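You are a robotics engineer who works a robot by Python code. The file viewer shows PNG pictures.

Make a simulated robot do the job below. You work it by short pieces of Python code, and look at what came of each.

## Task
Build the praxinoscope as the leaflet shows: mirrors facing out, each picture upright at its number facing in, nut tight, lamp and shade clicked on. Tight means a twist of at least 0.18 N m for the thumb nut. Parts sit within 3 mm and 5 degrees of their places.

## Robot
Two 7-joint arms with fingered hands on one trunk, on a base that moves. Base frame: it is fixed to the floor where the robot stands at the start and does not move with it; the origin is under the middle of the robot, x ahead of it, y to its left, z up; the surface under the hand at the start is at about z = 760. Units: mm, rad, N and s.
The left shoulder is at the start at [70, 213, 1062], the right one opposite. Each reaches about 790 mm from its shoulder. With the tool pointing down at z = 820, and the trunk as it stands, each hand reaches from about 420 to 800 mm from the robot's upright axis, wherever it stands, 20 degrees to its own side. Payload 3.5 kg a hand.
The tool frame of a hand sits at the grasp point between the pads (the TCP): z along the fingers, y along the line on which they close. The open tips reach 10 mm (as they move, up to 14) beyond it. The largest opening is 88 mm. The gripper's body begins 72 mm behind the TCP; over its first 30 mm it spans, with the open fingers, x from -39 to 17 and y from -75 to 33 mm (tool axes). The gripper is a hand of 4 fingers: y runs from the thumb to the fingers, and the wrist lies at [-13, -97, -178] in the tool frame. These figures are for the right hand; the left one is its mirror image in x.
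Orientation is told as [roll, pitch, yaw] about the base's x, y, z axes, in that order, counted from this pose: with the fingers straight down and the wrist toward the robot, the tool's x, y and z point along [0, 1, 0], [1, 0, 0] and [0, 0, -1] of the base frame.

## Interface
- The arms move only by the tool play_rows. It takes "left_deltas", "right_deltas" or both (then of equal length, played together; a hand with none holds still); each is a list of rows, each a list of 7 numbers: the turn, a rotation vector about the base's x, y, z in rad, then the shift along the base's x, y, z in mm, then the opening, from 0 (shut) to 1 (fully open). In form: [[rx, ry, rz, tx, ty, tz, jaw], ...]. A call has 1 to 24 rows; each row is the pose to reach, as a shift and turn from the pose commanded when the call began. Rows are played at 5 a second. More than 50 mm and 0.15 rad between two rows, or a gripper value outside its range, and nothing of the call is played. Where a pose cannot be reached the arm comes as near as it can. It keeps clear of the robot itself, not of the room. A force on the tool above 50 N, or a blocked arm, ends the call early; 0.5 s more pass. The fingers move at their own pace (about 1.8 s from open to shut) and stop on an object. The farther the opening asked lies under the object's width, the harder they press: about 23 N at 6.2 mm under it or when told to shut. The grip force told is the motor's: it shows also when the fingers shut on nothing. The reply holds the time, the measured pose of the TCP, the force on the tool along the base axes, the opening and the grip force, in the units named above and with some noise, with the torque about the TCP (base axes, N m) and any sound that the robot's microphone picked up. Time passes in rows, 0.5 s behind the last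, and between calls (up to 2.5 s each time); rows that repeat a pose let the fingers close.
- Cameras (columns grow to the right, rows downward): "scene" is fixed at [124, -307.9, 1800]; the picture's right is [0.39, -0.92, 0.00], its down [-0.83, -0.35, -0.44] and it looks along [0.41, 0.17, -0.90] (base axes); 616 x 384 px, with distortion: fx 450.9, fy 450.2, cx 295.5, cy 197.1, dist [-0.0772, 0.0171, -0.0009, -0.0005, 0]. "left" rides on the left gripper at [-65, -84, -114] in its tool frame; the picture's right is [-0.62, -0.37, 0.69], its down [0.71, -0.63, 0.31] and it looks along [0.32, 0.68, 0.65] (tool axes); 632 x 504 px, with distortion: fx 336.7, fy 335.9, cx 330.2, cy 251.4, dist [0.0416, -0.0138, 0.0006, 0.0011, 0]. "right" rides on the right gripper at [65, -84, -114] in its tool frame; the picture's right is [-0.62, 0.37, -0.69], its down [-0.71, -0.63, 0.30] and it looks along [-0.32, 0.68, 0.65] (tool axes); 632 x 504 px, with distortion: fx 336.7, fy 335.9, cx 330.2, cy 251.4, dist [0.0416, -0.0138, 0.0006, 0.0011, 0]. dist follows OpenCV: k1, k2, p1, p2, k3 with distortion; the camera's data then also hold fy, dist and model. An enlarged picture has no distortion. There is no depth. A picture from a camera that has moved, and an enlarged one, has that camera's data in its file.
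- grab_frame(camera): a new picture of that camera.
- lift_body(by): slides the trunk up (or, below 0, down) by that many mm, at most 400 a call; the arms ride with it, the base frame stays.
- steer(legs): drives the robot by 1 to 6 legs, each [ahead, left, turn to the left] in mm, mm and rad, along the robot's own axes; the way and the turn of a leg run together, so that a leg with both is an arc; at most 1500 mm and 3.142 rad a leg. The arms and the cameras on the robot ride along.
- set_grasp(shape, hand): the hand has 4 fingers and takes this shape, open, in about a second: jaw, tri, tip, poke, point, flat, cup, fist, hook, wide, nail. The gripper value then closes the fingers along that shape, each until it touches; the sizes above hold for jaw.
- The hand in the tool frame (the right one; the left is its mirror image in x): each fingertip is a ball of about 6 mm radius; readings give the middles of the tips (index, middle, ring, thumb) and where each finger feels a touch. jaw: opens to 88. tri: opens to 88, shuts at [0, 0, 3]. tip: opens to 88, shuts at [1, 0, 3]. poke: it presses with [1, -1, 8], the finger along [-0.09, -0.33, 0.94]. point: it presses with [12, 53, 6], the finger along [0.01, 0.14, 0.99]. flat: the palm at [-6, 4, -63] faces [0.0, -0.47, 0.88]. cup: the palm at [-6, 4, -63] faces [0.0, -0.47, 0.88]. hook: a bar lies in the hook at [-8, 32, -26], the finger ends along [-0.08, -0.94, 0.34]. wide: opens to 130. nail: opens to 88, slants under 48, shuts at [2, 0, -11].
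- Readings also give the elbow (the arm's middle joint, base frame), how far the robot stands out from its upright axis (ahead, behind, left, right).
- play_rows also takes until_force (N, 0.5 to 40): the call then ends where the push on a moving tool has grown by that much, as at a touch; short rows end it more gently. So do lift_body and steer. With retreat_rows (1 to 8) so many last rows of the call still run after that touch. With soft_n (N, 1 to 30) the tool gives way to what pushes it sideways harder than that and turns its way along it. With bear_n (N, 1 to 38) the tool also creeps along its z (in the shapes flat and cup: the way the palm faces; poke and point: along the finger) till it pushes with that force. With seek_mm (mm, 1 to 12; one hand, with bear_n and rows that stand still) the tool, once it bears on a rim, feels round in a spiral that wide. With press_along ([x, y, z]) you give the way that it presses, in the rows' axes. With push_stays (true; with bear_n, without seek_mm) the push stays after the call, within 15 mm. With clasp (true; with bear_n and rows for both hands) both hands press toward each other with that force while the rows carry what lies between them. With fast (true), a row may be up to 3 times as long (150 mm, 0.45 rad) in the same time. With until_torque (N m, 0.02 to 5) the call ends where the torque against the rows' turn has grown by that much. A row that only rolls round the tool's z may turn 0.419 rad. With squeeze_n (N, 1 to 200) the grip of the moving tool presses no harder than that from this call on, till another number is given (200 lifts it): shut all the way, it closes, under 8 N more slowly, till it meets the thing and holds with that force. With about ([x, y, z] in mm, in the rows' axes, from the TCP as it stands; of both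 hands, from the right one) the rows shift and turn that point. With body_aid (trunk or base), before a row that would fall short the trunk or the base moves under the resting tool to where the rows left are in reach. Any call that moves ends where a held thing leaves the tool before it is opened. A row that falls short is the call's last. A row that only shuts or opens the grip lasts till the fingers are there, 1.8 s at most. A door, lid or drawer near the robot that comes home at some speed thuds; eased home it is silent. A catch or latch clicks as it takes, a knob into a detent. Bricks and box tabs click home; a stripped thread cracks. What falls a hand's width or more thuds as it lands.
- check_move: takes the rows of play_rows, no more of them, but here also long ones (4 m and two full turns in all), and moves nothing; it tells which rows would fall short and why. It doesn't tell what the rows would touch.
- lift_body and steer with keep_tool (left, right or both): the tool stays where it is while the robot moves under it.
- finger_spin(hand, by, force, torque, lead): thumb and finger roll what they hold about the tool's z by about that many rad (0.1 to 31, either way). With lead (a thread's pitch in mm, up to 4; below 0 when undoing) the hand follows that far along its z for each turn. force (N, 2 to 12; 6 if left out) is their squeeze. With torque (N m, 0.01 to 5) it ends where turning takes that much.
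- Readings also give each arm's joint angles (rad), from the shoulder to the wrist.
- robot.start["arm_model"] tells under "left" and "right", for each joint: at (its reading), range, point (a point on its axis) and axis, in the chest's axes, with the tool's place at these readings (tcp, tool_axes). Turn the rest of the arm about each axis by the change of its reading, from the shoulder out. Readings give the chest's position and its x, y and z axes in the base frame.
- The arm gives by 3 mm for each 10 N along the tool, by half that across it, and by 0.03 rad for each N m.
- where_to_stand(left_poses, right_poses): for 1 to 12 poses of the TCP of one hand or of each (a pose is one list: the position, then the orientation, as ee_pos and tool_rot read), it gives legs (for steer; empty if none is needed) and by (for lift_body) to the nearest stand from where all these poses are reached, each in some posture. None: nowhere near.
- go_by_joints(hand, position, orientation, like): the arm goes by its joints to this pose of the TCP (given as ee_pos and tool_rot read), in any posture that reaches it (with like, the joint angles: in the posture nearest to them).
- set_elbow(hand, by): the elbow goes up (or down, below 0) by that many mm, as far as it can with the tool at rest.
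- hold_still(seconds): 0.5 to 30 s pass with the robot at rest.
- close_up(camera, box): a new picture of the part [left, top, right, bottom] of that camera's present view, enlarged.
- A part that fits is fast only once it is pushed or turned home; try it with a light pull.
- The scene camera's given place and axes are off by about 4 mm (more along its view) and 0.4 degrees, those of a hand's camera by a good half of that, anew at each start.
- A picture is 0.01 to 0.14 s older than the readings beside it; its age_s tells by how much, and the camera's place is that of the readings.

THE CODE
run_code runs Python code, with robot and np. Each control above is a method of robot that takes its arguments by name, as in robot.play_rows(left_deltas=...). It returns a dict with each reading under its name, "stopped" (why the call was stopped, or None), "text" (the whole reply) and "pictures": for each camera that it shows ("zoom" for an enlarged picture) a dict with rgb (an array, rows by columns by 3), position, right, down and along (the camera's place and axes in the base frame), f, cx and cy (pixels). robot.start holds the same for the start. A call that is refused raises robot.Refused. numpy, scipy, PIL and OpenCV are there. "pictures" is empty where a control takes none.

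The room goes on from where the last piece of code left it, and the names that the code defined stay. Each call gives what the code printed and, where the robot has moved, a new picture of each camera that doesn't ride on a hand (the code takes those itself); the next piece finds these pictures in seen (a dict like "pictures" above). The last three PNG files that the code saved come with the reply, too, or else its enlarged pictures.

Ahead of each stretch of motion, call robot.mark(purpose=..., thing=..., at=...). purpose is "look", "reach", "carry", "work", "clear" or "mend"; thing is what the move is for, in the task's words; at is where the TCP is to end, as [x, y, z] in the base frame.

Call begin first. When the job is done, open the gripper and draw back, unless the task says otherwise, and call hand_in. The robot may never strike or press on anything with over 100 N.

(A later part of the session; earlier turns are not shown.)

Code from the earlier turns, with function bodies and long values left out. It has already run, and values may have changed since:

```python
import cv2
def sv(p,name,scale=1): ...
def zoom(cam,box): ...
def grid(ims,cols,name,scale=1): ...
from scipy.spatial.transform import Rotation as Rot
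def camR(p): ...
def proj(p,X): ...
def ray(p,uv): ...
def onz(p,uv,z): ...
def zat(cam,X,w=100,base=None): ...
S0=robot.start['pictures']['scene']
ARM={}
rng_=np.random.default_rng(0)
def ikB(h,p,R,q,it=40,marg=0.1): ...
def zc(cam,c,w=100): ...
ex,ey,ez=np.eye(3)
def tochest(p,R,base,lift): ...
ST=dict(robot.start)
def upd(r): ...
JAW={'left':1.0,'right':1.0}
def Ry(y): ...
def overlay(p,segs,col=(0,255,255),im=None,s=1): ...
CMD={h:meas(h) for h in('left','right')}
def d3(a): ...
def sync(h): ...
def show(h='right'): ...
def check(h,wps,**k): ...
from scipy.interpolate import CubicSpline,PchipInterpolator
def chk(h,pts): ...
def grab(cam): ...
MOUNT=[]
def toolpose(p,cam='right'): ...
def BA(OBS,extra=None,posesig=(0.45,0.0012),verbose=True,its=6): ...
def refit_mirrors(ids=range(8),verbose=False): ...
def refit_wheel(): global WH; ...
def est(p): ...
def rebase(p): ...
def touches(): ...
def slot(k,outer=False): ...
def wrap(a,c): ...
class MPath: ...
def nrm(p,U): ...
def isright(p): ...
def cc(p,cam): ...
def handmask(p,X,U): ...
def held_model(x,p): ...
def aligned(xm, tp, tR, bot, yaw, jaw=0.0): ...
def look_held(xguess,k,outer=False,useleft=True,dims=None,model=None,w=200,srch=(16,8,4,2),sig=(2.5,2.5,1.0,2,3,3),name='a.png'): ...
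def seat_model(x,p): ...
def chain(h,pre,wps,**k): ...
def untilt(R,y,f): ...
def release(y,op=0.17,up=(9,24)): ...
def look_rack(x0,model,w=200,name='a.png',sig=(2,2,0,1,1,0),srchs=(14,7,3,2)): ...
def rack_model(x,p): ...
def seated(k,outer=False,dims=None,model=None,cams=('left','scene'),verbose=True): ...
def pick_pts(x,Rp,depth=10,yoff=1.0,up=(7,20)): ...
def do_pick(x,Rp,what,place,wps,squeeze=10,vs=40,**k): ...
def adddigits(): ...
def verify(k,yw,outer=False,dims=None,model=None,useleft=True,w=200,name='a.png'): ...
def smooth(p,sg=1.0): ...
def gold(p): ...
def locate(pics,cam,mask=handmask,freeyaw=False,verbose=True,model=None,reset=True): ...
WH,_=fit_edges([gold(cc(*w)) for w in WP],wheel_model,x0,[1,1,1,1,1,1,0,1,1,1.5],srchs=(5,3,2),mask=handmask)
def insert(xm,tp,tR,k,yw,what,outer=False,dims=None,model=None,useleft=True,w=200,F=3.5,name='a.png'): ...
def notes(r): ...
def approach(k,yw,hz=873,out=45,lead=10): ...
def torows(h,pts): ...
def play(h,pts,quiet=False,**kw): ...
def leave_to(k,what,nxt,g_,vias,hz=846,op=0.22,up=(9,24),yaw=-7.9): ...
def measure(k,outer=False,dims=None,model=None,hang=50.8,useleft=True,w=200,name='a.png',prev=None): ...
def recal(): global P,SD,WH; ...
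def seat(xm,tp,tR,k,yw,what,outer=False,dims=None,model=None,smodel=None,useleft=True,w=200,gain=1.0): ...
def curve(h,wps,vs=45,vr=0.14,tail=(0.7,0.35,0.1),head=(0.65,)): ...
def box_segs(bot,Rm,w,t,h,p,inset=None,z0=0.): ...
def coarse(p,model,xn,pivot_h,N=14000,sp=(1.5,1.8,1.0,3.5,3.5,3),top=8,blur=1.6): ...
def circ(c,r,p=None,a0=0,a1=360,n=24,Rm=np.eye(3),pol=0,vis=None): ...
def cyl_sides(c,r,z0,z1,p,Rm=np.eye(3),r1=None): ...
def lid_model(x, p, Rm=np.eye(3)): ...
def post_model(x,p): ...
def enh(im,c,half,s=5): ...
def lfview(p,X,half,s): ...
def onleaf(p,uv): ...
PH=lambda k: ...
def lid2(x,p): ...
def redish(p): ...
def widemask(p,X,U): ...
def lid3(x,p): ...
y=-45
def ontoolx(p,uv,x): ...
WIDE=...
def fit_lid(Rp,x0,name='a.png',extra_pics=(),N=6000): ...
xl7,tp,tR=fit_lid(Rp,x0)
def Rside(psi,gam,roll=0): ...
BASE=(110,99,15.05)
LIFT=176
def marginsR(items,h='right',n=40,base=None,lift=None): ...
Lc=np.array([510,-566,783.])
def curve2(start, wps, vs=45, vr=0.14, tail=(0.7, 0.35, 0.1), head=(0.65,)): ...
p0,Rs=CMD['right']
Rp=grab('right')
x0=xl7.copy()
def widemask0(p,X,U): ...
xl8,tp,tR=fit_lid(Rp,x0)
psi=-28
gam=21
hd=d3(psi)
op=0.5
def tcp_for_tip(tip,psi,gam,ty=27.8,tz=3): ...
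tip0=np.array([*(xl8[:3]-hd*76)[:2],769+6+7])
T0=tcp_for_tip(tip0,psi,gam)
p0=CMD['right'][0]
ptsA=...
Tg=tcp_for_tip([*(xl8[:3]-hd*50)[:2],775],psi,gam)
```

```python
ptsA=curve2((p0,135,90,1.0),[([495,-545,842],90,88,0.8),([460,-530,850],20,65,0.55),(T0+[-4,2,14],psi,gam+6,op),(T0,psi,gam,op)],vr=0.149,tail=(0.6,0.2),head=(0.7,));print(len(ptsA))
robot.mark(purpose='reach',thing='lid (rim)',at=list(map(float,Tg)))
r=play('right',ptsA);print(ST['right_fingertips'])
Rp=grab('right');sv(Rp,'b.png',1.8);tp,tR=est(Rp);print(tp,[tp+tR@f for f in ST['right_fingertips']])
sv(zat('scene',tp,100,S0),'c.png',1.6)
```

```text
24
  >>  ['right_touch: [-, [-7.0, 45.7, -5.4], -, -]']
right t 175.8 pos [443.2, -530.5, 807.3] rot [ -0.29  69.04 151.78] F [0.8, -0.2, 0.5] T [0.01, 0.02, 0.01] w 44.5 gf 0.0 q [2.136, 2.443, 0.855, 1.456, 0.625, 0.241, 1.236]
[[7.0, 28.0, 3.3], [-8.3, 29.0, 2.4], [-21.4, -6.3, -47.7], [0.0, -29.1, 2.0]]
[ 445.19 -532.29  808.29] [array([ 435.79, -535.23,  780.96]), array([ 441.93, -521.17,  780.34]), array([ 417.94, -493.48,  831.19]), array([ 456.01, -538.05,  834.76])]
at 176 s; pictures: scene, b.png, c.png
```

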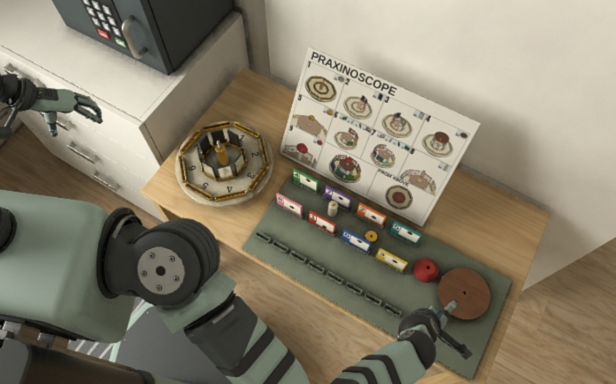

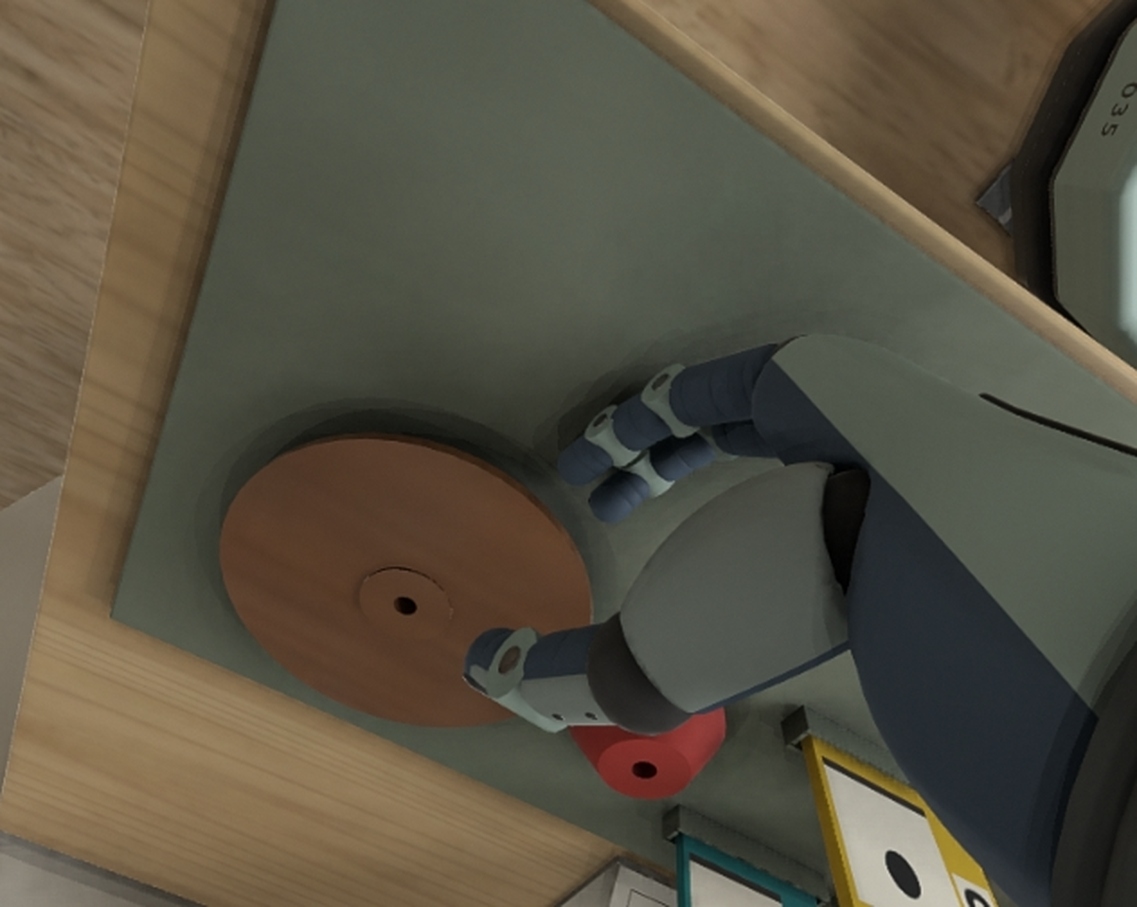

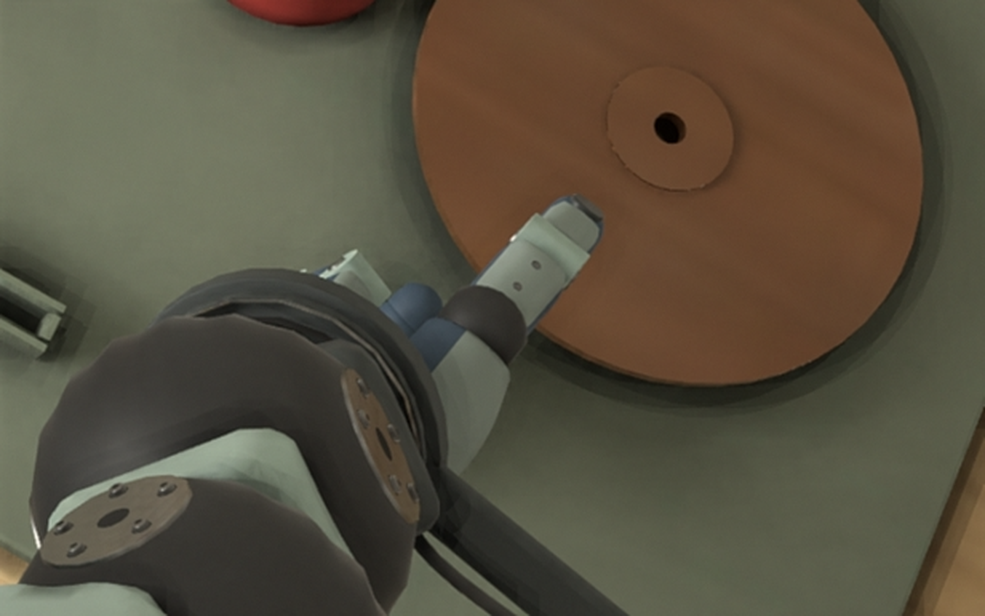

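```python
rebase(Rp);p0,Rs=CMD['right'];Rs=Rside(psi,gam)
ft=np.array(ST['right_fingertips']);mid=p0+Rs@ft[:2].mean(0);lat=d3(psi+90);off=(xl8[:3]-mid)@lat;print(off,(xl8[:3]-mid)@hd)
robot.mark(purpose='work',thing='lid (tip its rim up)',at=list(map(float,p0+hd*55)))
pts=[(p0+hd*d+lat*off*min(1,d/7)+ez*2.0,Rs,op,psi-180) for d in(3,7,11,16,21,26,31,36,41,46,51,54,55)]
r=play('right',pts,until_force=4)
Rp=grab('right');sv(Rp,'b.png',1.6);tp,tR=est(Rp);print([tp+tR@f for f in ST['right_fingertips']])
zs=zat('scene',[535,-580,783],100,S0);sv(zs,'c.png',1.6)
```

```text
0.8550101641144938 74.98784675682171
right t 178.8 pos [493.8, -553.9, 811.6] rot [ -0.46  68.75 151.72] F [-0.2, -0.2, -0.3] T [-0.01, -0.01, 0.0] w 44.7 gf 0.1 q [2.229, 2.248, 0.733, 1.258, 0.609, 0.173, 1.312]
[array([ 484.61, -558.32,  783.16]), array([ 490.75, -544.26,  782.57]), array([ 466.86, -516.75,  833.56]), array([ 504.93, -561.33,  836.91])]
at 179 s; pictures: scene, b.png, c.png
```

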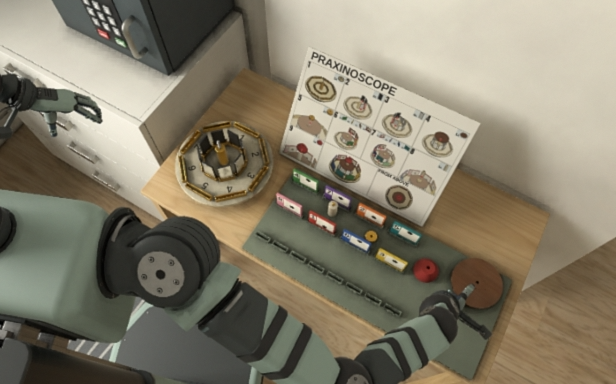

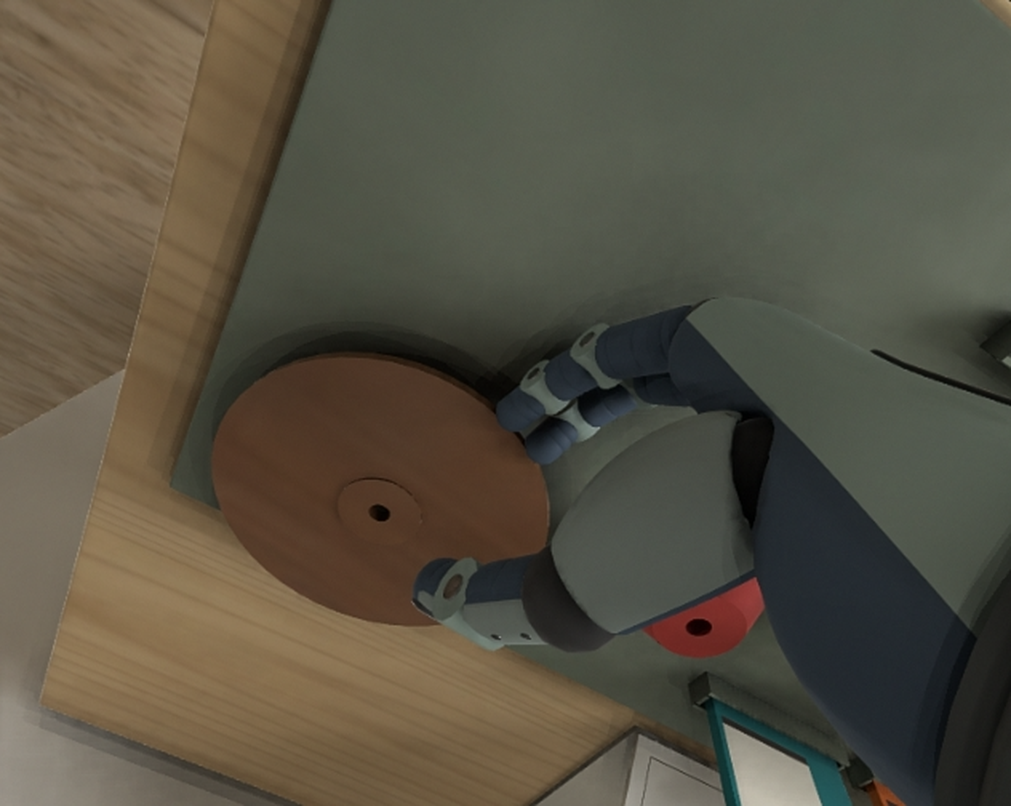

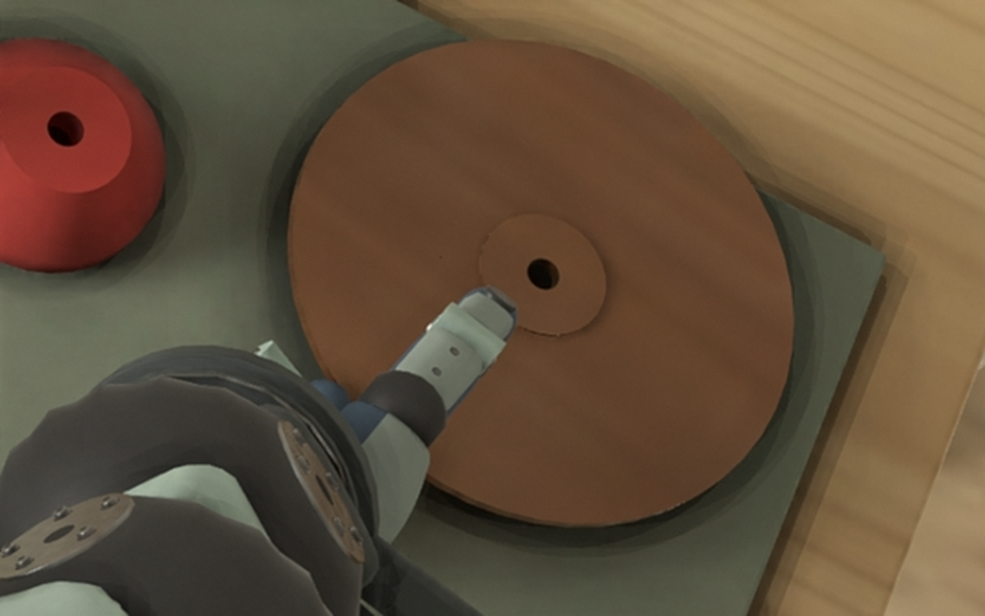

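```python
import inspect
Rp=grab('right'); S=grab('scene')
from PIL import Image
Image.fromarray(Rp['rgb']).save('r.png'); Image.fromarray(S['rgb']).save('s.png')
print(ST.keys())
```

```text
dict_keys(['stopped', 'text', 'time_s', 'left_ee_pos', 'left_tool_rot', 'left_contact_force', 'left_torque', 'left_grip_width', 'left_grasp_force', 'left_shape', 'left_fingertips', 'left_joint angles', 'left_elbow', 'right_ee_pos', 'right_tool_rot', 'right_contact_force', 'right_torque', 'right_grip_width', 'right_grasp_force', 'right_shape', 'right_fingertips', 'right_joint angles', 'right_elbow', 'trunk travel left (down, up)', 'robot x, y, heading', 'stands out', 'chest position', 'chest axes', 'pictures', 'arm_model', "left joints allow a turn about the tool's z of", "right joints allow a turn about the tool's z of", 'right_touch', 'stopped in row 4 (right hand)', 'left_mean force', 'right_mean force', 'stopped in row 5 (right hand)', 'stopped in row 9 (right hand)', 'stopped in row 10 (right hand)', 'stopped in row 11 (right hand)'])
at 179 s; pictures: r.png, s.png
```

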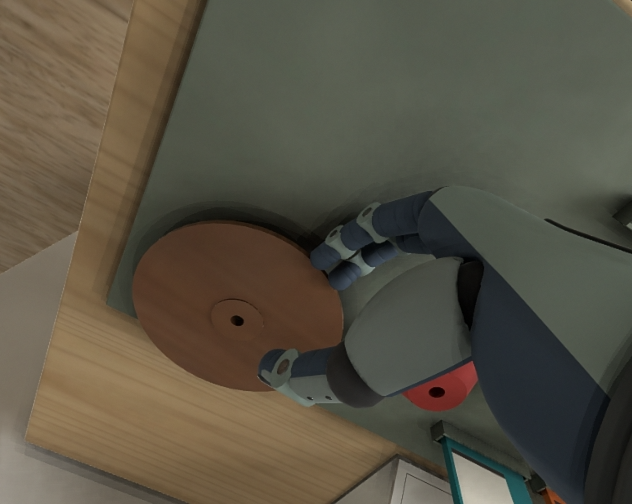

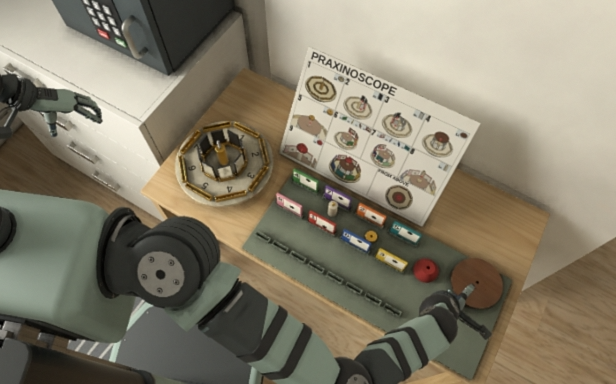

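```python
print(xl8); show('right'); print(ST['right_fingertips'],ST.get('right_touch'))
x0=xl8.copy(); x0[:2]=[546,-582]
xl9,tp,tR=fit_lid(Rp,x0); print(xl9,tp)
z1=zc('right',(320,265),130); z2=zat('scene',[530,-575,785],110,S0); 
grid([z1['rgb'],z2['rgb']],2,'b.png')
```

```text
[ 505.44 -562.62  781.34   -0.47    0.01   60.      4.      3.85]
right t 178.8 pos [493.8, -553.9, 811.6] rot [ -0.46  68.75 151.72] F [-0.2, -0.2, -0.3] T [-0.01, -0.01, 0.0] w 44.7 gf 0.1 q [2.229, 2.248, 0.733, 1.258, 0.609, 0.173, 1.312]
[[7.0, 28.0, 3.3], [-8.3, 29.0, 2.4], [-21.4, -6.3, -47.7], [0.0, -29.1, 2.0]] [None, [-7.0, 45.7, -5.4], None, None]
fit [ 541.11 -585.19  781.41    0.48    0.08   60.      4.      3.85] sd [0.26 0.05 0.26 0.17 0.2 ] n 135 med 0.11
score 106 in hand [ 4.11  7.13 62.24] tilt [0.48 0.08]
[ 541.11 -585.19  781.41    0.48    0.08   60.      4.      3.85] [ 494.06 -555.48  810.48]
at 179 s; pictures: a.png, b.png
```

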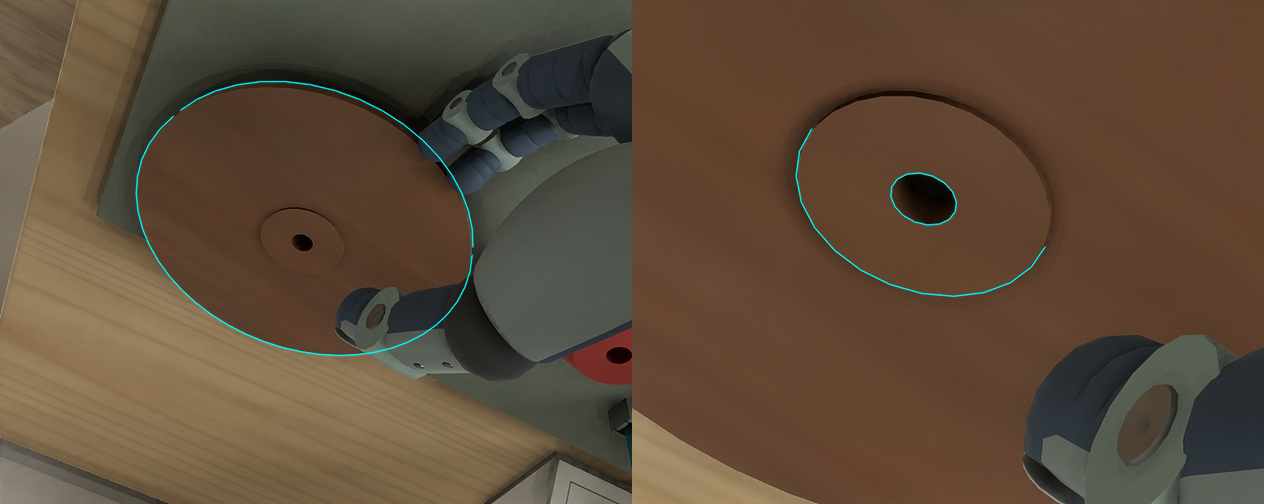

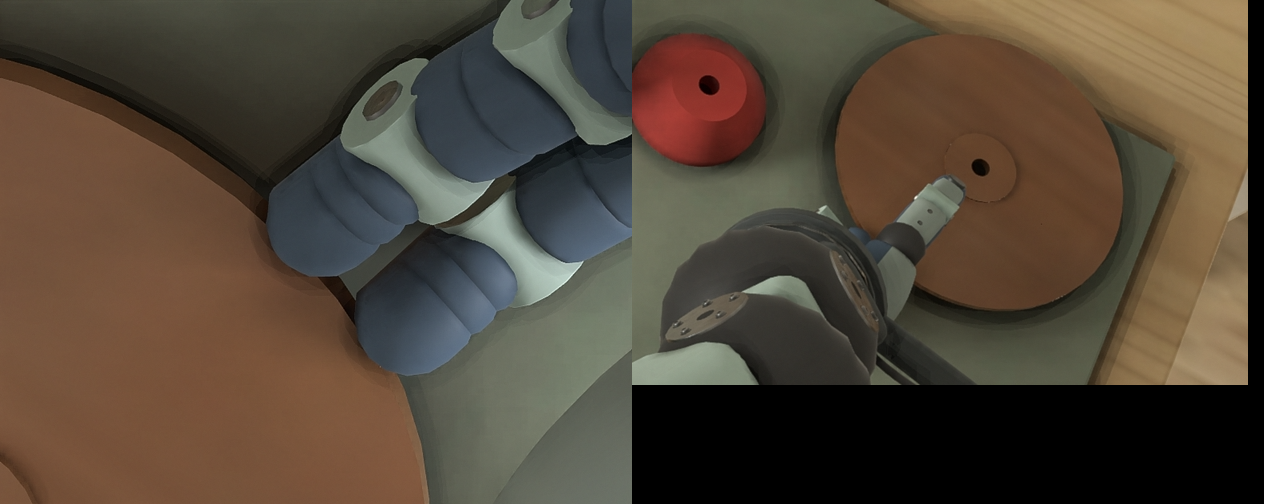

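```python
L=grab('left'); print(L['position'], proj(L,[[541,-585,781]]))
Image.fromarray(L['rgb']).save('l.png')
zs=zoom('scene',[415,120,475,165]); 
z3=zoom('scene',[280,105,340,150])
grid([zs['rgb'],z3['rgb']],2,'b.png')
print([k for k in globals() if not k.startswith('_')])
```

```text
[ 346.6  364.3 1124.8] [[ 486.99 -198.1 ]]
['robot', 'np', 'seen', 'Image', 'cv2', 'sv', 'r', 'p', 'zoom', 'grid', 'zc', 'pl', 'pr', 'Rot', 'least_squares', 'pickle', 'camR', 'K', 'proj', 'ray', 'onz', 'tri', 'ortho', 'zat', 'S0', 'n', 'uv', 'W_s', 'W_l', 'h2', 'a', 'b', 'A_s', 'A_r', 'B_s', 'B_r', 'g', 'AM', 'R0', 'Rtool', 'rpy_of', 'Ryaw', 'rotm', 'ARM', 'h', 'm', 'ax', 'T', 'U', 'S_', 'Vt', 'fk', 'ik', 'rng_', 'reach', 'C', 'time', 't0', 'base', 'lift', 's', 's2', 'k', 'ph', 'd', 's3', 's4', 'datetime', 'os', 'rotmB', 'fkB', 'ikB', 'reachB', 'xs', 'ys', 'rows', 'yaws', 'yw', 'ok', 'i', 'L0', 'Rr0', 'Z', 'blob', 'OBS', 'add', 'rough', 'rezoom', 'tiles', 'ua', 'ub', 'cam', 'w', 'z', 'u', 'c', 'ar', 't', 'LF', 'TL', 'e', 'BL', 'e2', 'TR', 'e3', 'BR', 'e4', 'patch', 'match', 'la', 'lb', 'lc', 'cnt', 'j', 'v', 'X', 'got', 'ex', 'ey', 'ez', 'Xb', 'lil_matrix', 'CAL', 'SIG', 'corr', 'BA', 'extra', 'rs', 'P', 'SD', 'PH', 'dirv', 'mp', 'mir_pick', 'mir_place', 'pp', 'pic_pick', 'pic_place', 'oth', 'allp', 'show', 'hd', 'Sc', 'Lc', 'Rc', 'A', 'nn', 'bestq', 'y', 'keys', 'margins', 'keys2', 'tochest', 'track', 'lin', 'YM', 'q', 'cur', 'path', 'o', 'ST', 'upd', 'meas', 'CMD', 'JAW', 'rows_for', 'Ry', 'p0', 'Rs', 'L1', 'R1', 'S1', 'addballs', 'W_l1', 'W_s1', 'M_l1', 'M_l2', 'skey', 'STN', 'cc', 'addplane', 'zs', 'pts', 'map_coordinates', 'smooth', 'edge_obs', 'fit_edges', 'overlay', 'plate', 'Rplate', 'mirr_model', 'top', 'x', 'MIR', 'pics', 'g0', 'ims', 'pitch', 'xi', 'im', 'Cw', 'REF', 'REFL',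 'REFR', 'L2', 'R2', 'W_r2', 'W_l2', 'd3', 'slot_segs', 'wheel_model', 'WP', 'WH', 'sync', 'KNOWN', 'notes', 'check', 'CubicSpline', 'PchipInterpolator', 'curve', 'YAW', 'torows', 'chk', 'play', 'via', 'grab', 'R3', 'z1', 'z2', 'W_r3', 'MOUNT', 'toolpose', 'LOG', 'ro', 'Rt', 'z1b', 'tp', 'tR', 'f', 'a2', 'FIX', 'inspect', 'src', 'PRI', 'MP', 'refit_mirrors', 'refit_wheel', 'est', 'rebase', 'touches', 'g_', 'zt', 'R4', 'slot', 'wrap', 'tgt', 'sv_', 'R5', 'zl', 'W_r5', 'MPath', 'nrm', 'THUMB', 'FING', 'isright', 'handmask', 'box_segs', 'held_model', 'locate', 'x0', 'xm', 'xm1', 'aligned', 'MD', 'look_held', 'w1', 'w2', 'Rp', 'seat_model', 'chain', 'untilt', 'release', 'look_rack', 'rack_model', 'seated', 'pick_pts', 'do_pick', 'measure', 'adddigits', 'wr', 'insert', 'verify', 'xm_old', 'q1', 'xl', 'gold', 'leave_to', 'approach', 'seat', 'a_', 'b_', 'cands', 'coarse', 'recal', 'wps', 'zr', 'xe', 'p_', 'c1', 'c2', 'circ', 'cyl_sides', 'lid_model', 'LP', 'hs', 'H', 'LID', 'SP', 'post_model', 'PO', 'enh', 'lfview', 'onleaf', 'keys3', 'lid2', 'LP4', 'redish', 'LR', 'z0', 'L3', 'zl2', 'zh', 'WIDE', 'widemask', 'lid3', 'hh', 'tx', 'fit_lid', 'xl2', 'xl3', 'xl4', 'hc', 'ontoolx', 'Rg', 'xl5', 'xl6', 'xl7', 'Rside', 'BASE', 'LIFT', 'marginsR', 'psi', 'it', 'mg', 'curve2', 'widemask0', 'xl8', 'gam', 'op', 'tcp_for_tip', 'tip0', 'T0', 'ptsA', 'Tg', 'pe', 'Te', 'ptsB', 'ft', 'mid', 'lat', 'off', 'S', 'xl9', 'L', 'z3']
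at 179 s; pictures: l.png, b.png
```

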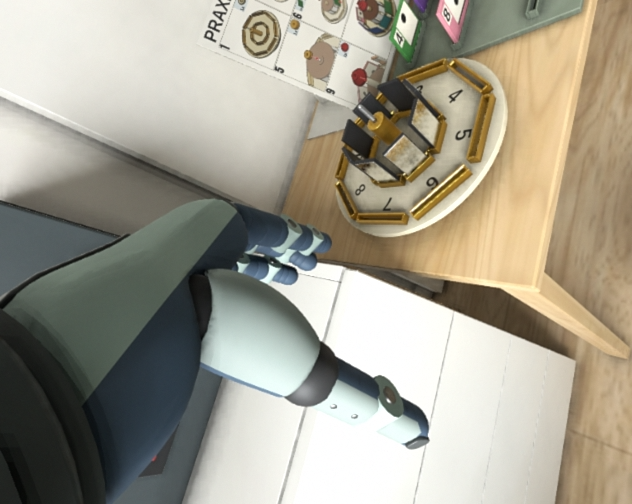

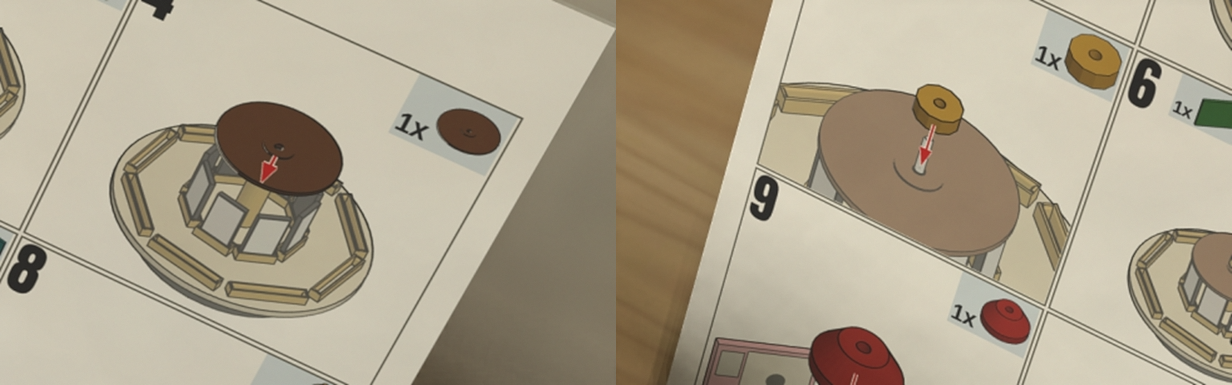

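```python
z1=zc('right',(325,262),60); z2=zc('right',(270,230),130)
g=lambda p:(np.clip(p['rgb']/140.,0,1)**0.6*255).astype(np.uint8)
grid([g(z1),g(z2)],2,'b.png')
print([ (j['range']) for j in robot.start['arm_model']['right']['joints']] if 'joints' in robot.start['arm_model']['right'] else robot.start['arm_model']['right'])
print(Rp['position'])
a=cc(Rp,'right')
for u in [(107,302),(205,3),(25,441),(130,5)]: print(u,onz(a,u,769),onz(a,u,765))
```

```text
{'at': [2.96305, -0.01763, -1.40272, 1.84621, -1.18909, -0.67143, -0.32707], 'range': [[-1.15192, 2.96706], [-0.40143, 2.56563], [-2.56563, 2.56563], [0.03491, 2.51327], [-1.46608, 1.46608], [-2.00713, 2.00713], [-3.00197, 3.00197]], 'point': [[67.6, -144.0, 0.5], [67.6, -211.5, 0.6], [83.1, -209.8, 87.7], [124.2, -234.4, 290.7], [155.6, -452.9, 256.4], [223.8, -467.4, 237.1], [257.1, -467.5, 193.3]], 'axis': [[0.0, -1.0, 0.0014], [0.9845, -0.0002, -0.1754], [0.1754, 0.019, 0.9843], [0.9701, 0.1671, -0.1761], [-0.2144, 0.2499, -0.9442], [-0.2558, -0.9474, -0.1926], [0.6046, -0.0013, -0.7966]], 'slides': [False, False, False, False, False, False, False], 'tcp': [321.3, -455.1, 59.6], 'tool_axes': [[-0.0001, 1.0, -0.0017], [1.0, 0.0001, 0.0034], [0.0034, -0.0017, -1.0]]}
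[ 396.2 -576.7  930.3]
(107, 302) [ 583.07 -665.94  769.  ] [ 587.68 -668.2   765.  ]
(205, 3) [ 405.93 -642.44  769.  ] [ 406.1  -644.11  765.  ]
(25, 441) [ 781.11 -718.74  769.  ] [ 790.66 -722.32  765.  ]
(130, 5) [ 418.83 -670.55  769.  ] [ 419.33 -672.93  765.  ]
at 179 s; pictures: b.png
```

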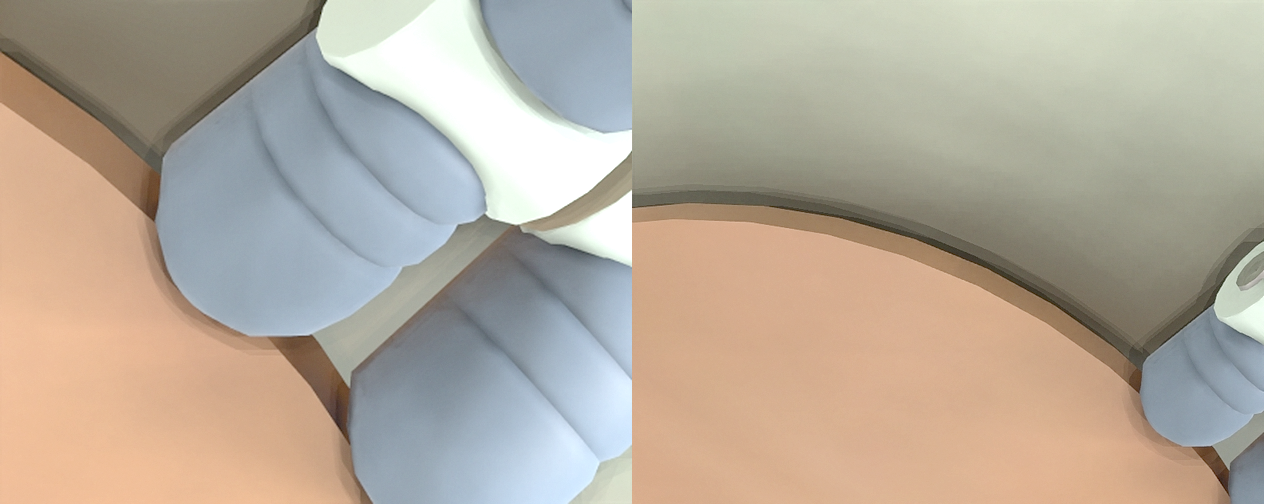

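```python
Hc=xl9[:3]+ez*5
def stack(cam,X,w,base,n=6):
    zz=[zat(cam,X,w,base) for _ in range(n)];p=dict(zz[0]);p['rgb']=np.mean([z['rgb'].astype(float) for z in zz],0);return p
z1=stack('right',Hc,26,Rp); z2=stack('scene',Hc,14,S0)
g=lambda p,m=110:(np.clip(p['rgb']/m,0,1)**0.5*255).astype(np.uint8)
a=cc(z1,'right');b=cc(z2,'scene')
sg=lambda p:circ(Hc,3.85,p,n=24)+circ(Hc-5*ez,3.85,p,n=24)
grid([g(z1),g(z2),overlay(dict(a,rgb=g(z1)),sg(a)),overlay(dict(b,rgb=g(z2)),sg(b))],2,'b.png')
```

```text
at 179 s; pictures: b.png
```

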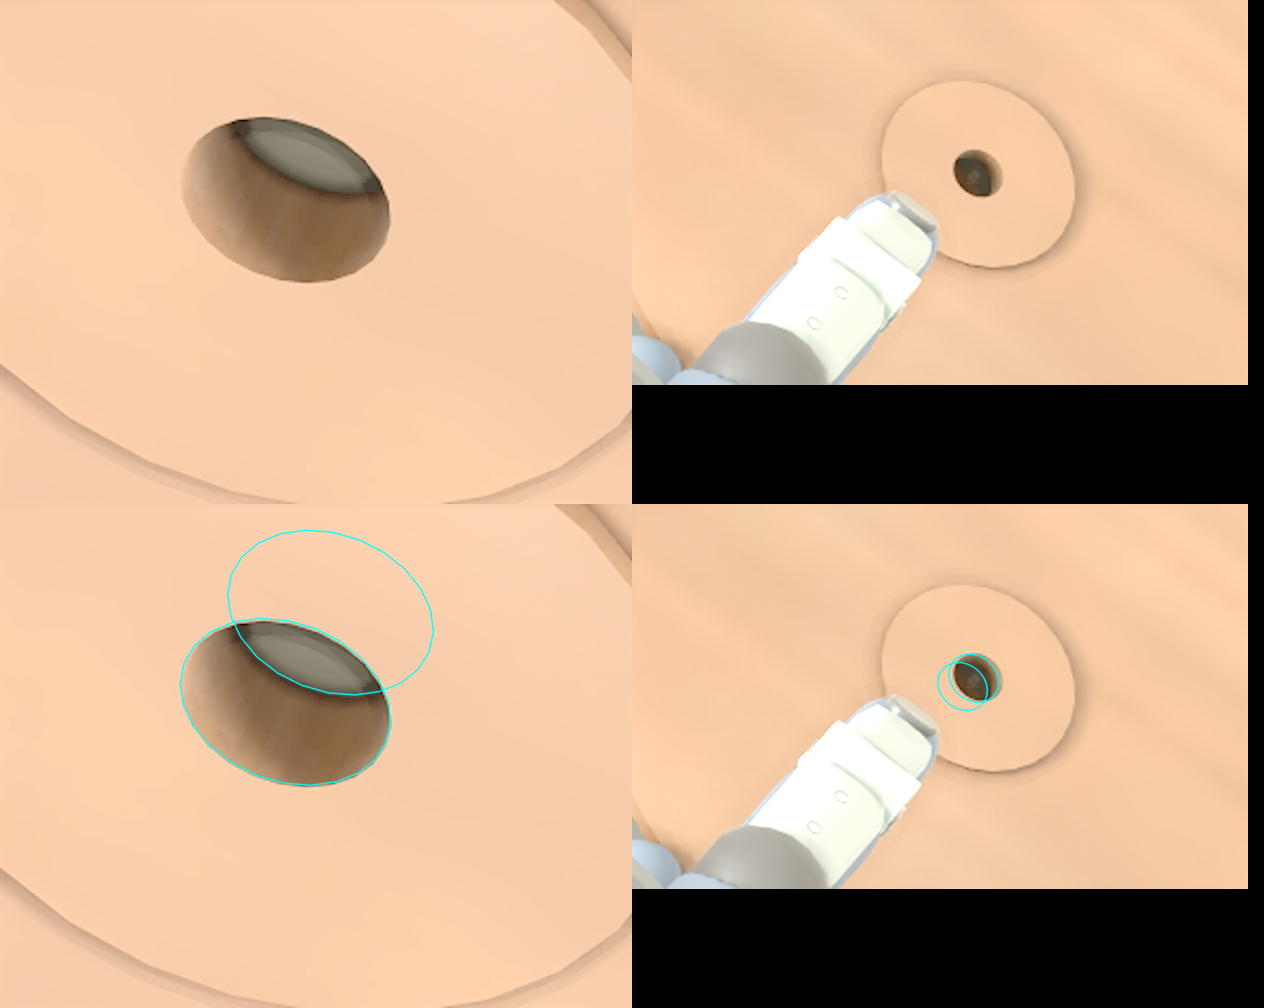

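```python
allpics={}
def walk(o,name,d=0):
    if isinstance(o,dict):
        if 'rgb' in o and 'position' in o: allpics[id(o['rgb'])]=(name,o);return
        if d<3:
            for k,v in o.items(): walk(v,name+'.'+str(k),d+1)
    elif isinstance(o,(list,tuple)) and d<3 and len(o)<3000:
        for i,v in enumerate(o): walk(v,name+'.%d'%i,d+1)
for k in list(globals()):
    if not k.startswith('_') and k not in('allpics',): walk(globals()[k],k)
walk(robot.start,'start')
X0=np.array([523,-572.4,781.]);out=[]
for name,p in allpics.values():
    if (X0-p['position'])@p['along']<30: continue
    u=proj(p,[X0])[0];H_,W_=p['rgb'].shape[:2]
    if not(0<u[0]<W_ and 0<u[1]<H_): continue
    v=p['position']-X0;el=np.degrees(np.arcsin(v[2]/np.linalg.norm(v)))
    out.append((round(el),name,np.round(p['position']),round(p['f']/np.linalg.norm(v),2),p))
out.sort(key=lambda t:(t[0],-t[3]))
for o in out: print(o[:4])
```

```text
(15, 'R4', array([378.,   0., 936.]), np.float64(0.55))
(17, 'LOG.3.0', array([381.,  -3., 965.]), np.float64(0.55))
(46, 'zh', array([ 512., -466.,  892.]), np.float64(13.13))
(46, 'zr', array([ 512., -466.,  892.]), np.float64(3.66))
(50, 'Rp', array([ 396., -577.,  930.]), np.float64(1.72))
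(52, 'hh', array([ 509., -471.,  913.]), np.float64(12.2))
(54, 'LP4.1', array([ 243., -396., 1231.]), np.float64(3.63))
(54, 'LR.1', array([ 243., -396., 1231.]), np.float64(3.63))
(54, 'rough.shade.2', array([ 242., -394., 1234.]), np.float64(1.21))
(54, 'LOG.0.0', array([ 242., -394., 1234.]), np.float64(0.6))
(54, 'rs.0', array([ 242., -394., 1234.]), np.float64(0.6))
(54, 'rs.1', array([ 242., -394., 1234.]), np.float64(0.6))
(54, 'rs.2', array([ 242., -394., 1234.]), np.float64(0.6))
(54, 'rs.3', array([ 242., -394., 1234.]), np.float64(0.6))
(54, 'rs.4', array([ 242., -394., 1234.]), np.float64(0.6))
(54, 'rs.5', array([ 242., -394., 1234.]), np.float64(0.6))
(54, 'start.pictures.right', array([ 242., -394., 1234.]), np.float64(0.6))
(62, 'LP4.2', array([ 243., -395., 1407.]), np.float64(2.87))
(62, 'LR.2', array([ 243., -395., 1407.]), np.float64(2.87))
(62, 'REFR.d', array([ 243., -393., 1409.]), np.float64(2.86))
(62, 'LOG.1.0', array([ 243., -393., 1409.]), np.float64(0.47))
(65, 'z2', array([ 124., -308., 1800.]), np.float64(5.79))
(65, 'OBS.16.2', array([ 124., -308., 1800.]), np.float64(2.4))
(65, 'REF.d', array([ 124., -308., 1800.]), np.float64(2.4))
(65, 'Z.lid_s', array([ 124., -308., 1800.]), np.float64(2.35))
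(65, 'LP4.0', array([ 129., -311., 1804.]), np.float64(2.35))
(65, 'LR.0', array([ 129., -311., 1804.]), np.float64(2.35))
(65, 'rough.shade.0', array([ 124., -308., 1800.]), np.float64(1.16))
(65, 'seen.scene', array([ 124., -308., 1800.]), np.float64(0.4))
(65, 'start.pictures.scene', array([ 124., -308., 1800.]), np.float64(0.4))
(65, 'S1', array([ 124., -308., 1800.]), np.float64(0.4))
(65, 'S', array([ 124., -308., 1800.]), np.float64(0.4))
at 179 s; pictures: none, as the robot has not moved
```

```python
D={o[1]:o[4] for o in out};ims=[]
def crop(p,X,hw,s):
    u=proj(p,[X])[0];sub=cv2.getRectSubPix(p['rgb'].astype(np.uint8),(2*hw,2*hw),tuple(map(float,u)));return cv2.resize(sub,(s,s),interpolation=cv2.INTER_CUBIC),u
for n_ in('R4','LOG.3.0'):
    im,u=crop(D[n_],X0,60,500);print(u);ims.append(im)
for n_ in('zh','hh'): ims.append(cv2.resize(g(D[n_]),(500,400)))
im,u=crop(D['LP4.1'],X0+5*ez,50,500);ims.append(g({'rgb':im}))
im,u=crop(D['LP4.0'],X0+5*ez,40,500);ims.append(g({'rgb':im}))
grid(ims,3,'b.png')
```

```text
[581.28 491.85]
[557.55 489.5 ]
at 179 s; pictures: b.png
```

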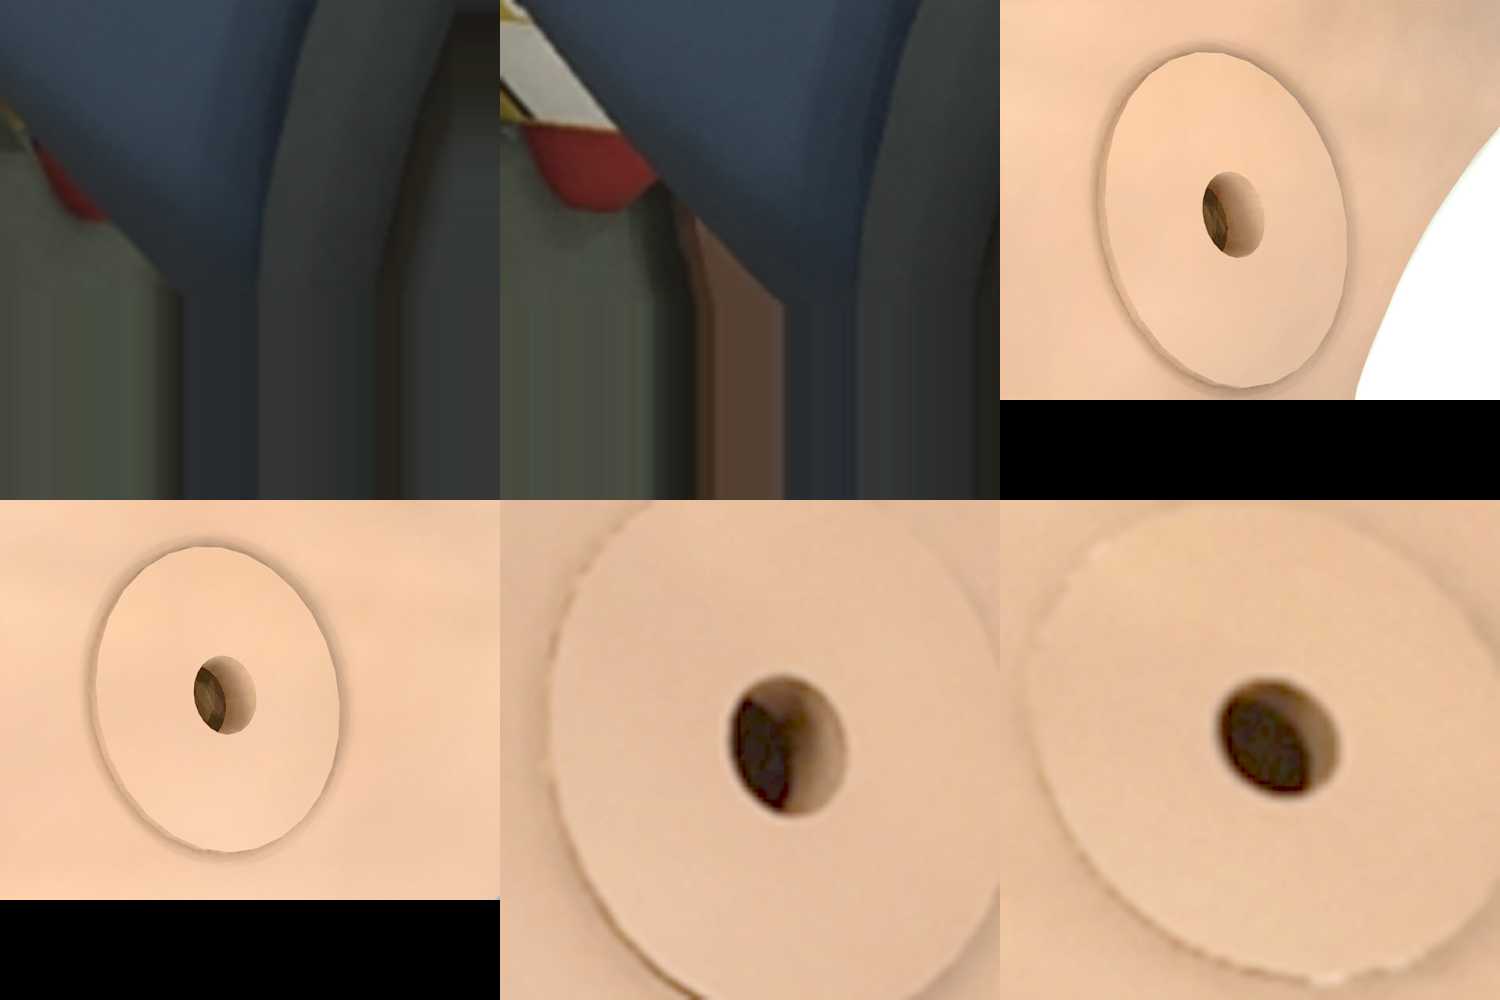

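```python
c=xl9[:3]
for gam in(21,28,35):
    items=[];lab=[]
    for beta,psi in[(152,-28),(175,-15),(175,-5),(195,-10),(195,0),(195,8),(195,15),(205,15),(205,25)]:
        tip=np.r_[(c+d3(beta)*50)[:2],775.3]
        items.append((tcp_for_tip(tip,psi,gam,49.5,2.5),Rside(psi,gam)));lab.append((beta,psi))
    mg,q=marginsR(items)
    for l_,m_,q_,it in zip(lab,mg,q,items): print(gam,l_,round(m_,2),np.round(q_,2),np.round(it[0]))
zn=zat('scene',[556,-318,780],40,S0);zl_=zat('scene',[583,-211,800],50,S0);grid([zn['rgb'],zl_['rgb']],2,'b.png')
```

```text
21 (152, -28) 0.8 [ 1.59  1.76  0.48  1.23  0.01 -0.05  2.05] [ 511. -569.  822.]
21 (175, -15) 0.8 [ 1.88  1.71 -0.02  1.   -0.24 -0.32  2.02] [ 506. -585.  822.]
21 (175, -5) 0.67 [ 2.11  1.84  0.08  0.87  0.04 -0.52  1.57] [ 507. -582.  822.]
21 (195, -10) 0.6 [ 2.26  1.8  -0.18  0.8  -0.07 -0.51  1.77] [ 508. -601.  822.]
21 (195, 0) 0.37 [ 2.58  1.85 -0.4   0.57  0.01 -0.74  1.53] [ 508. -598.  822.]
21 (195, 8) 0.0 [ 0.18  1.   -1.11  0.27  0.    1.25 -1.71] [ 508. -596.  822.]
21 (195, 15) 0.0 [ 0.13  1.11 -1.09  0.05 -0.02  1.21 -1.83] [ 508. -594.  822.]
21 (205, 15) 0.0 [ 2.95  1.89 -0.76  0.32  0.09 -1.08  1.25] [ 511. -602.  822.]
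21 (205, 25) 0.0 [ 2.95  1.91 -0.97  0.27 -0.33 -1.17  1.5 ] [ 510. -600.  822.]
28 (152, -28) 0.85 [ 1.65  1.72  0.51  1.14  0.21 -0.16  2.03] [ 516. -572.  820.]
28 (175, -15) 0.75 [ 1.96  1.65 -0.05  0.95 -0.07 -0.41  2.02] [ 512. -586.  820.]
28 (175, -5) 0.64 [ 2.24  1.71 -0.22  0.84  0.01 -0.55  1.75] [ 512. -583.  820.]
28 (195, -10) 0.53 [ 0.33  0.76 -1.41  0.73 -0.08  1.31 -1.37] [ 514. -602.  820.]
28 (195, 0) 0.26 [ 0.16  0.89 -1.36  0.46  0.35  1.25 -1.12] [ 514. -598.  820.]
28 (195, 8) 0.0 [ 2.95  1.81 -0.96  0.45 -0.06 -0.87  1.6 ] [ 514. -595.  820.]
28 (195, 15) 0.0 [ 2.95  1.82 -0.81  0.43  0.2  -0.98  1.25] [ 513. -593.  820.]
28 (205, 15) 0.0 [ 0.29  0.93 -1.39  0.45  0.01  1.39 -1.7 ] [ 516. -601.  820.]
28 (205, 25) 0.0 [ 0.29  0.94 -1.42  0.45  0.01  1.46 -1.85] [ 515. -597.  820.]
35 (152, -28) 0.83 [ 0.91  1.58  1.12  1.03  0.23 -0.33  2.17] [ 520. -574.  817.]
35 (175, -15) 0.65 [ 0.59  1.53  1.26  0.85  0.01 -0.53  2.08] [ 517. -588.  817.]
35 (175, -5) 0.57 [ 0.29  1.5   1.54  0.77 -0.04 -0.63  1.94] [ 518. -583.  817.]
35 (195, -10) 0.41 [ 0.22  1.43  1.68  0.61  0.04 -0.69  1.94] [ 519. -603.  817.]
35 (195, 0) 0.21 [ 0.22  1.34  1.52  0.41 -0.19 -0.84  1.98] [ 519. -598.  817.]
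35 (195, 8) 0.0 [ 2.95  1.75 -0.77  0.55  0.41 -0.85  1.28] [ 519. -594.  817.]
35 (195, 15) 0.0 [ 2.95  1.74 -0.83  0.55  0.32 -0.92  1.25] [ 518. -591.  817.]
35 (205, 15) 0.0 [ 0.28  0.93 -1.53  0.45  0.    1.37 -1.6 ] [ 521. -600.  817.]
35 (205, 25) 0.0 [ 0.27  0.93 -1.53  0.45  0.    1.43 -1.77] [ 520. -595.  817.]
at 179 s; pictures: b.png
```

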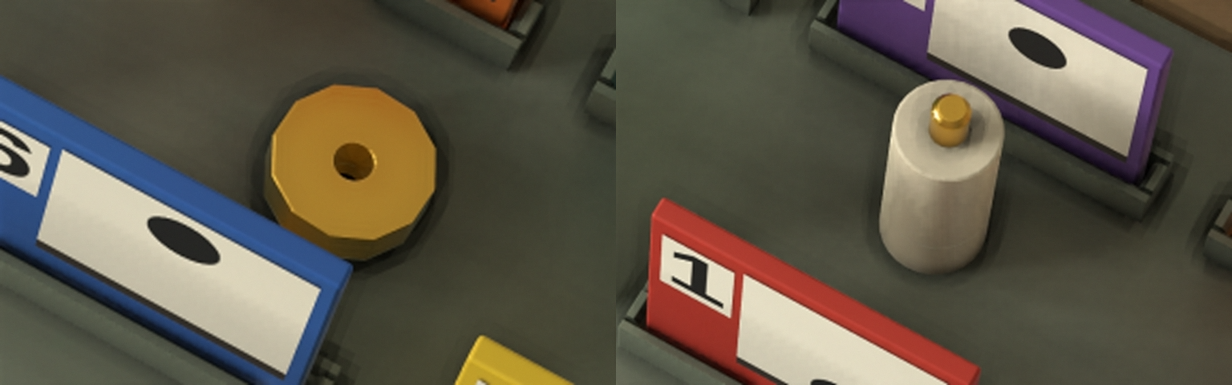

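```python
zl_=zoom('left',[215,185,345,289]); zr_=zoom('right',[300,180,450,300])
gg=lambda p:(np.clip(p['rgb']/200.,0,1)**0.7*255).astype(np.uint8)
grid([gg(zl_),gg(zr_)],2,'b.png')
print(ST['left_fingertips'],ST['right_fingertips'])
print(MOUNT)
```

```text
[[-4.5, 48.6, 2.0], [9.7, 49.1, 3.3], [23.5, 50.4, -0.4], [-0.2, -50.7, 1.3]] [[7.0, 28.0, 3.3], [-8.3, 29.0, 2.4], [-21.4, -6.3, -47.7], [0.0, -29.1, 2.0]]
[array([  64.6,  -84.4, -114.4]), array([[-0.62,  0.37, -0.69],
       [-0.71, -0.63,  0.3 ],
       [-0.33,  0.68,  0.65]])]
at 179 s; pictures: b.png
```

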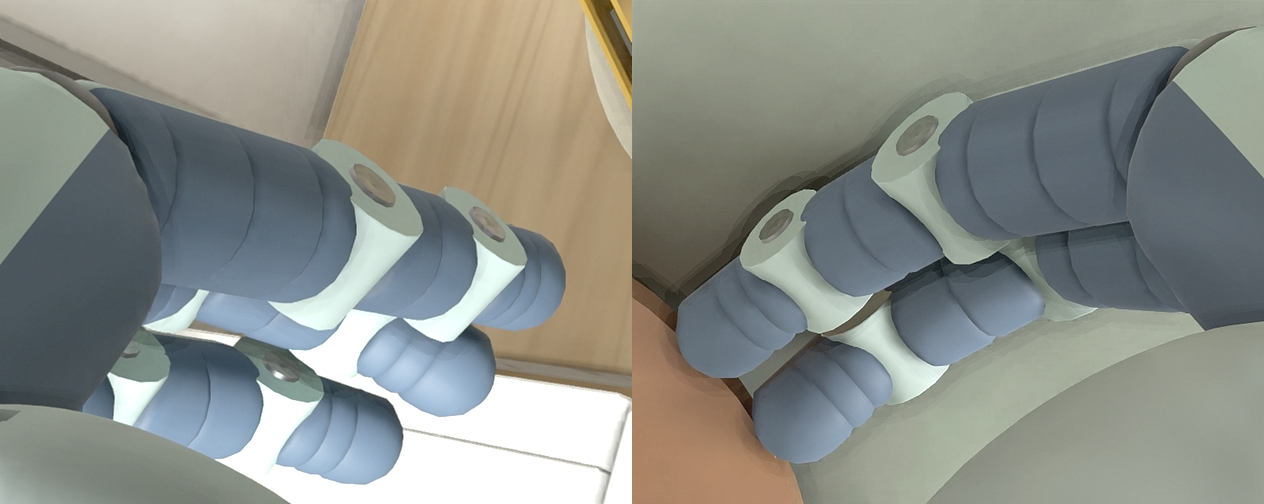

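```python
def totool(p,uv,x,left=False):
    Rm=np.array([[-0.62,0.37,-0.69],[-0.71,-0.63,0.30],[-0.32,0.68,0.65]]);tm=np.array([65,-84,-114.])
    if left: Rm=np.array([[-0.62,-0.37,0.69],[0.71,-0.63,0.31],[0.32,0.68,0.65]]);tm=np.array([-65,-84,-114.])
    U,_,Vt=np.linalg.svd(Rm);Rm=U@Vt
    Rt=camR(p).T@Rm;d=ray(p,uv);d=d[1] if isinstance(d,tuple) else d;d=Rt.T@np.ravel(d)
    return tm+d*(x-tm[0])/d[0]
for lab,uv,x in[('L tip idx',(522,277),-4.5),('L DIP idx',(488,224),-11.5),('L PIP idx',(373,183),-13),('L tip mid',(448,370),9.7),('L tip ring',(355,437),23.5),('L DIP ring',(281,366),16.5)]: print(lab,totool(zl_,uv,x,True))
for lab,uv,x in[('R tip idx',(725-632,332),7),('R DIP idx',(777-632,226),14),('R PIP idx',(916-632,135),15.5),('R tip mid',(800-632,415),-8.3),('R DIP mid',(872-632,352),-8.3)]: print(lab,totool(zr_,uv,x))
print('L DIP mid',totool(zl_,(340,345),9.7,True))
```

```text
L tip idx [-4.5  51.99  6.89]
L DIP idx [-11.5   45.19  -7.8 ]
L PIP idx [-13.    38.27 -27.72]
L tip mid [ 9.7  50.09  5.85]
L tip ring [23.5  50.98  2.25]
L DIP ring [ 16.5   49.13 -14.44]
R tip idx [ 7.   33.81  7.77]
R DIP idx [14.   41.04 -4.09]
R PIP idx [ 15.5   43.81 -26.58]
R tip mid [-8.3  33.74  7.54]
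R DIP mid [-8.3  42.44 -1.36]
L DIP mid [  9.7   46.41 -11.99]
at 179 s; pictures: none, as the robot has not moved
```

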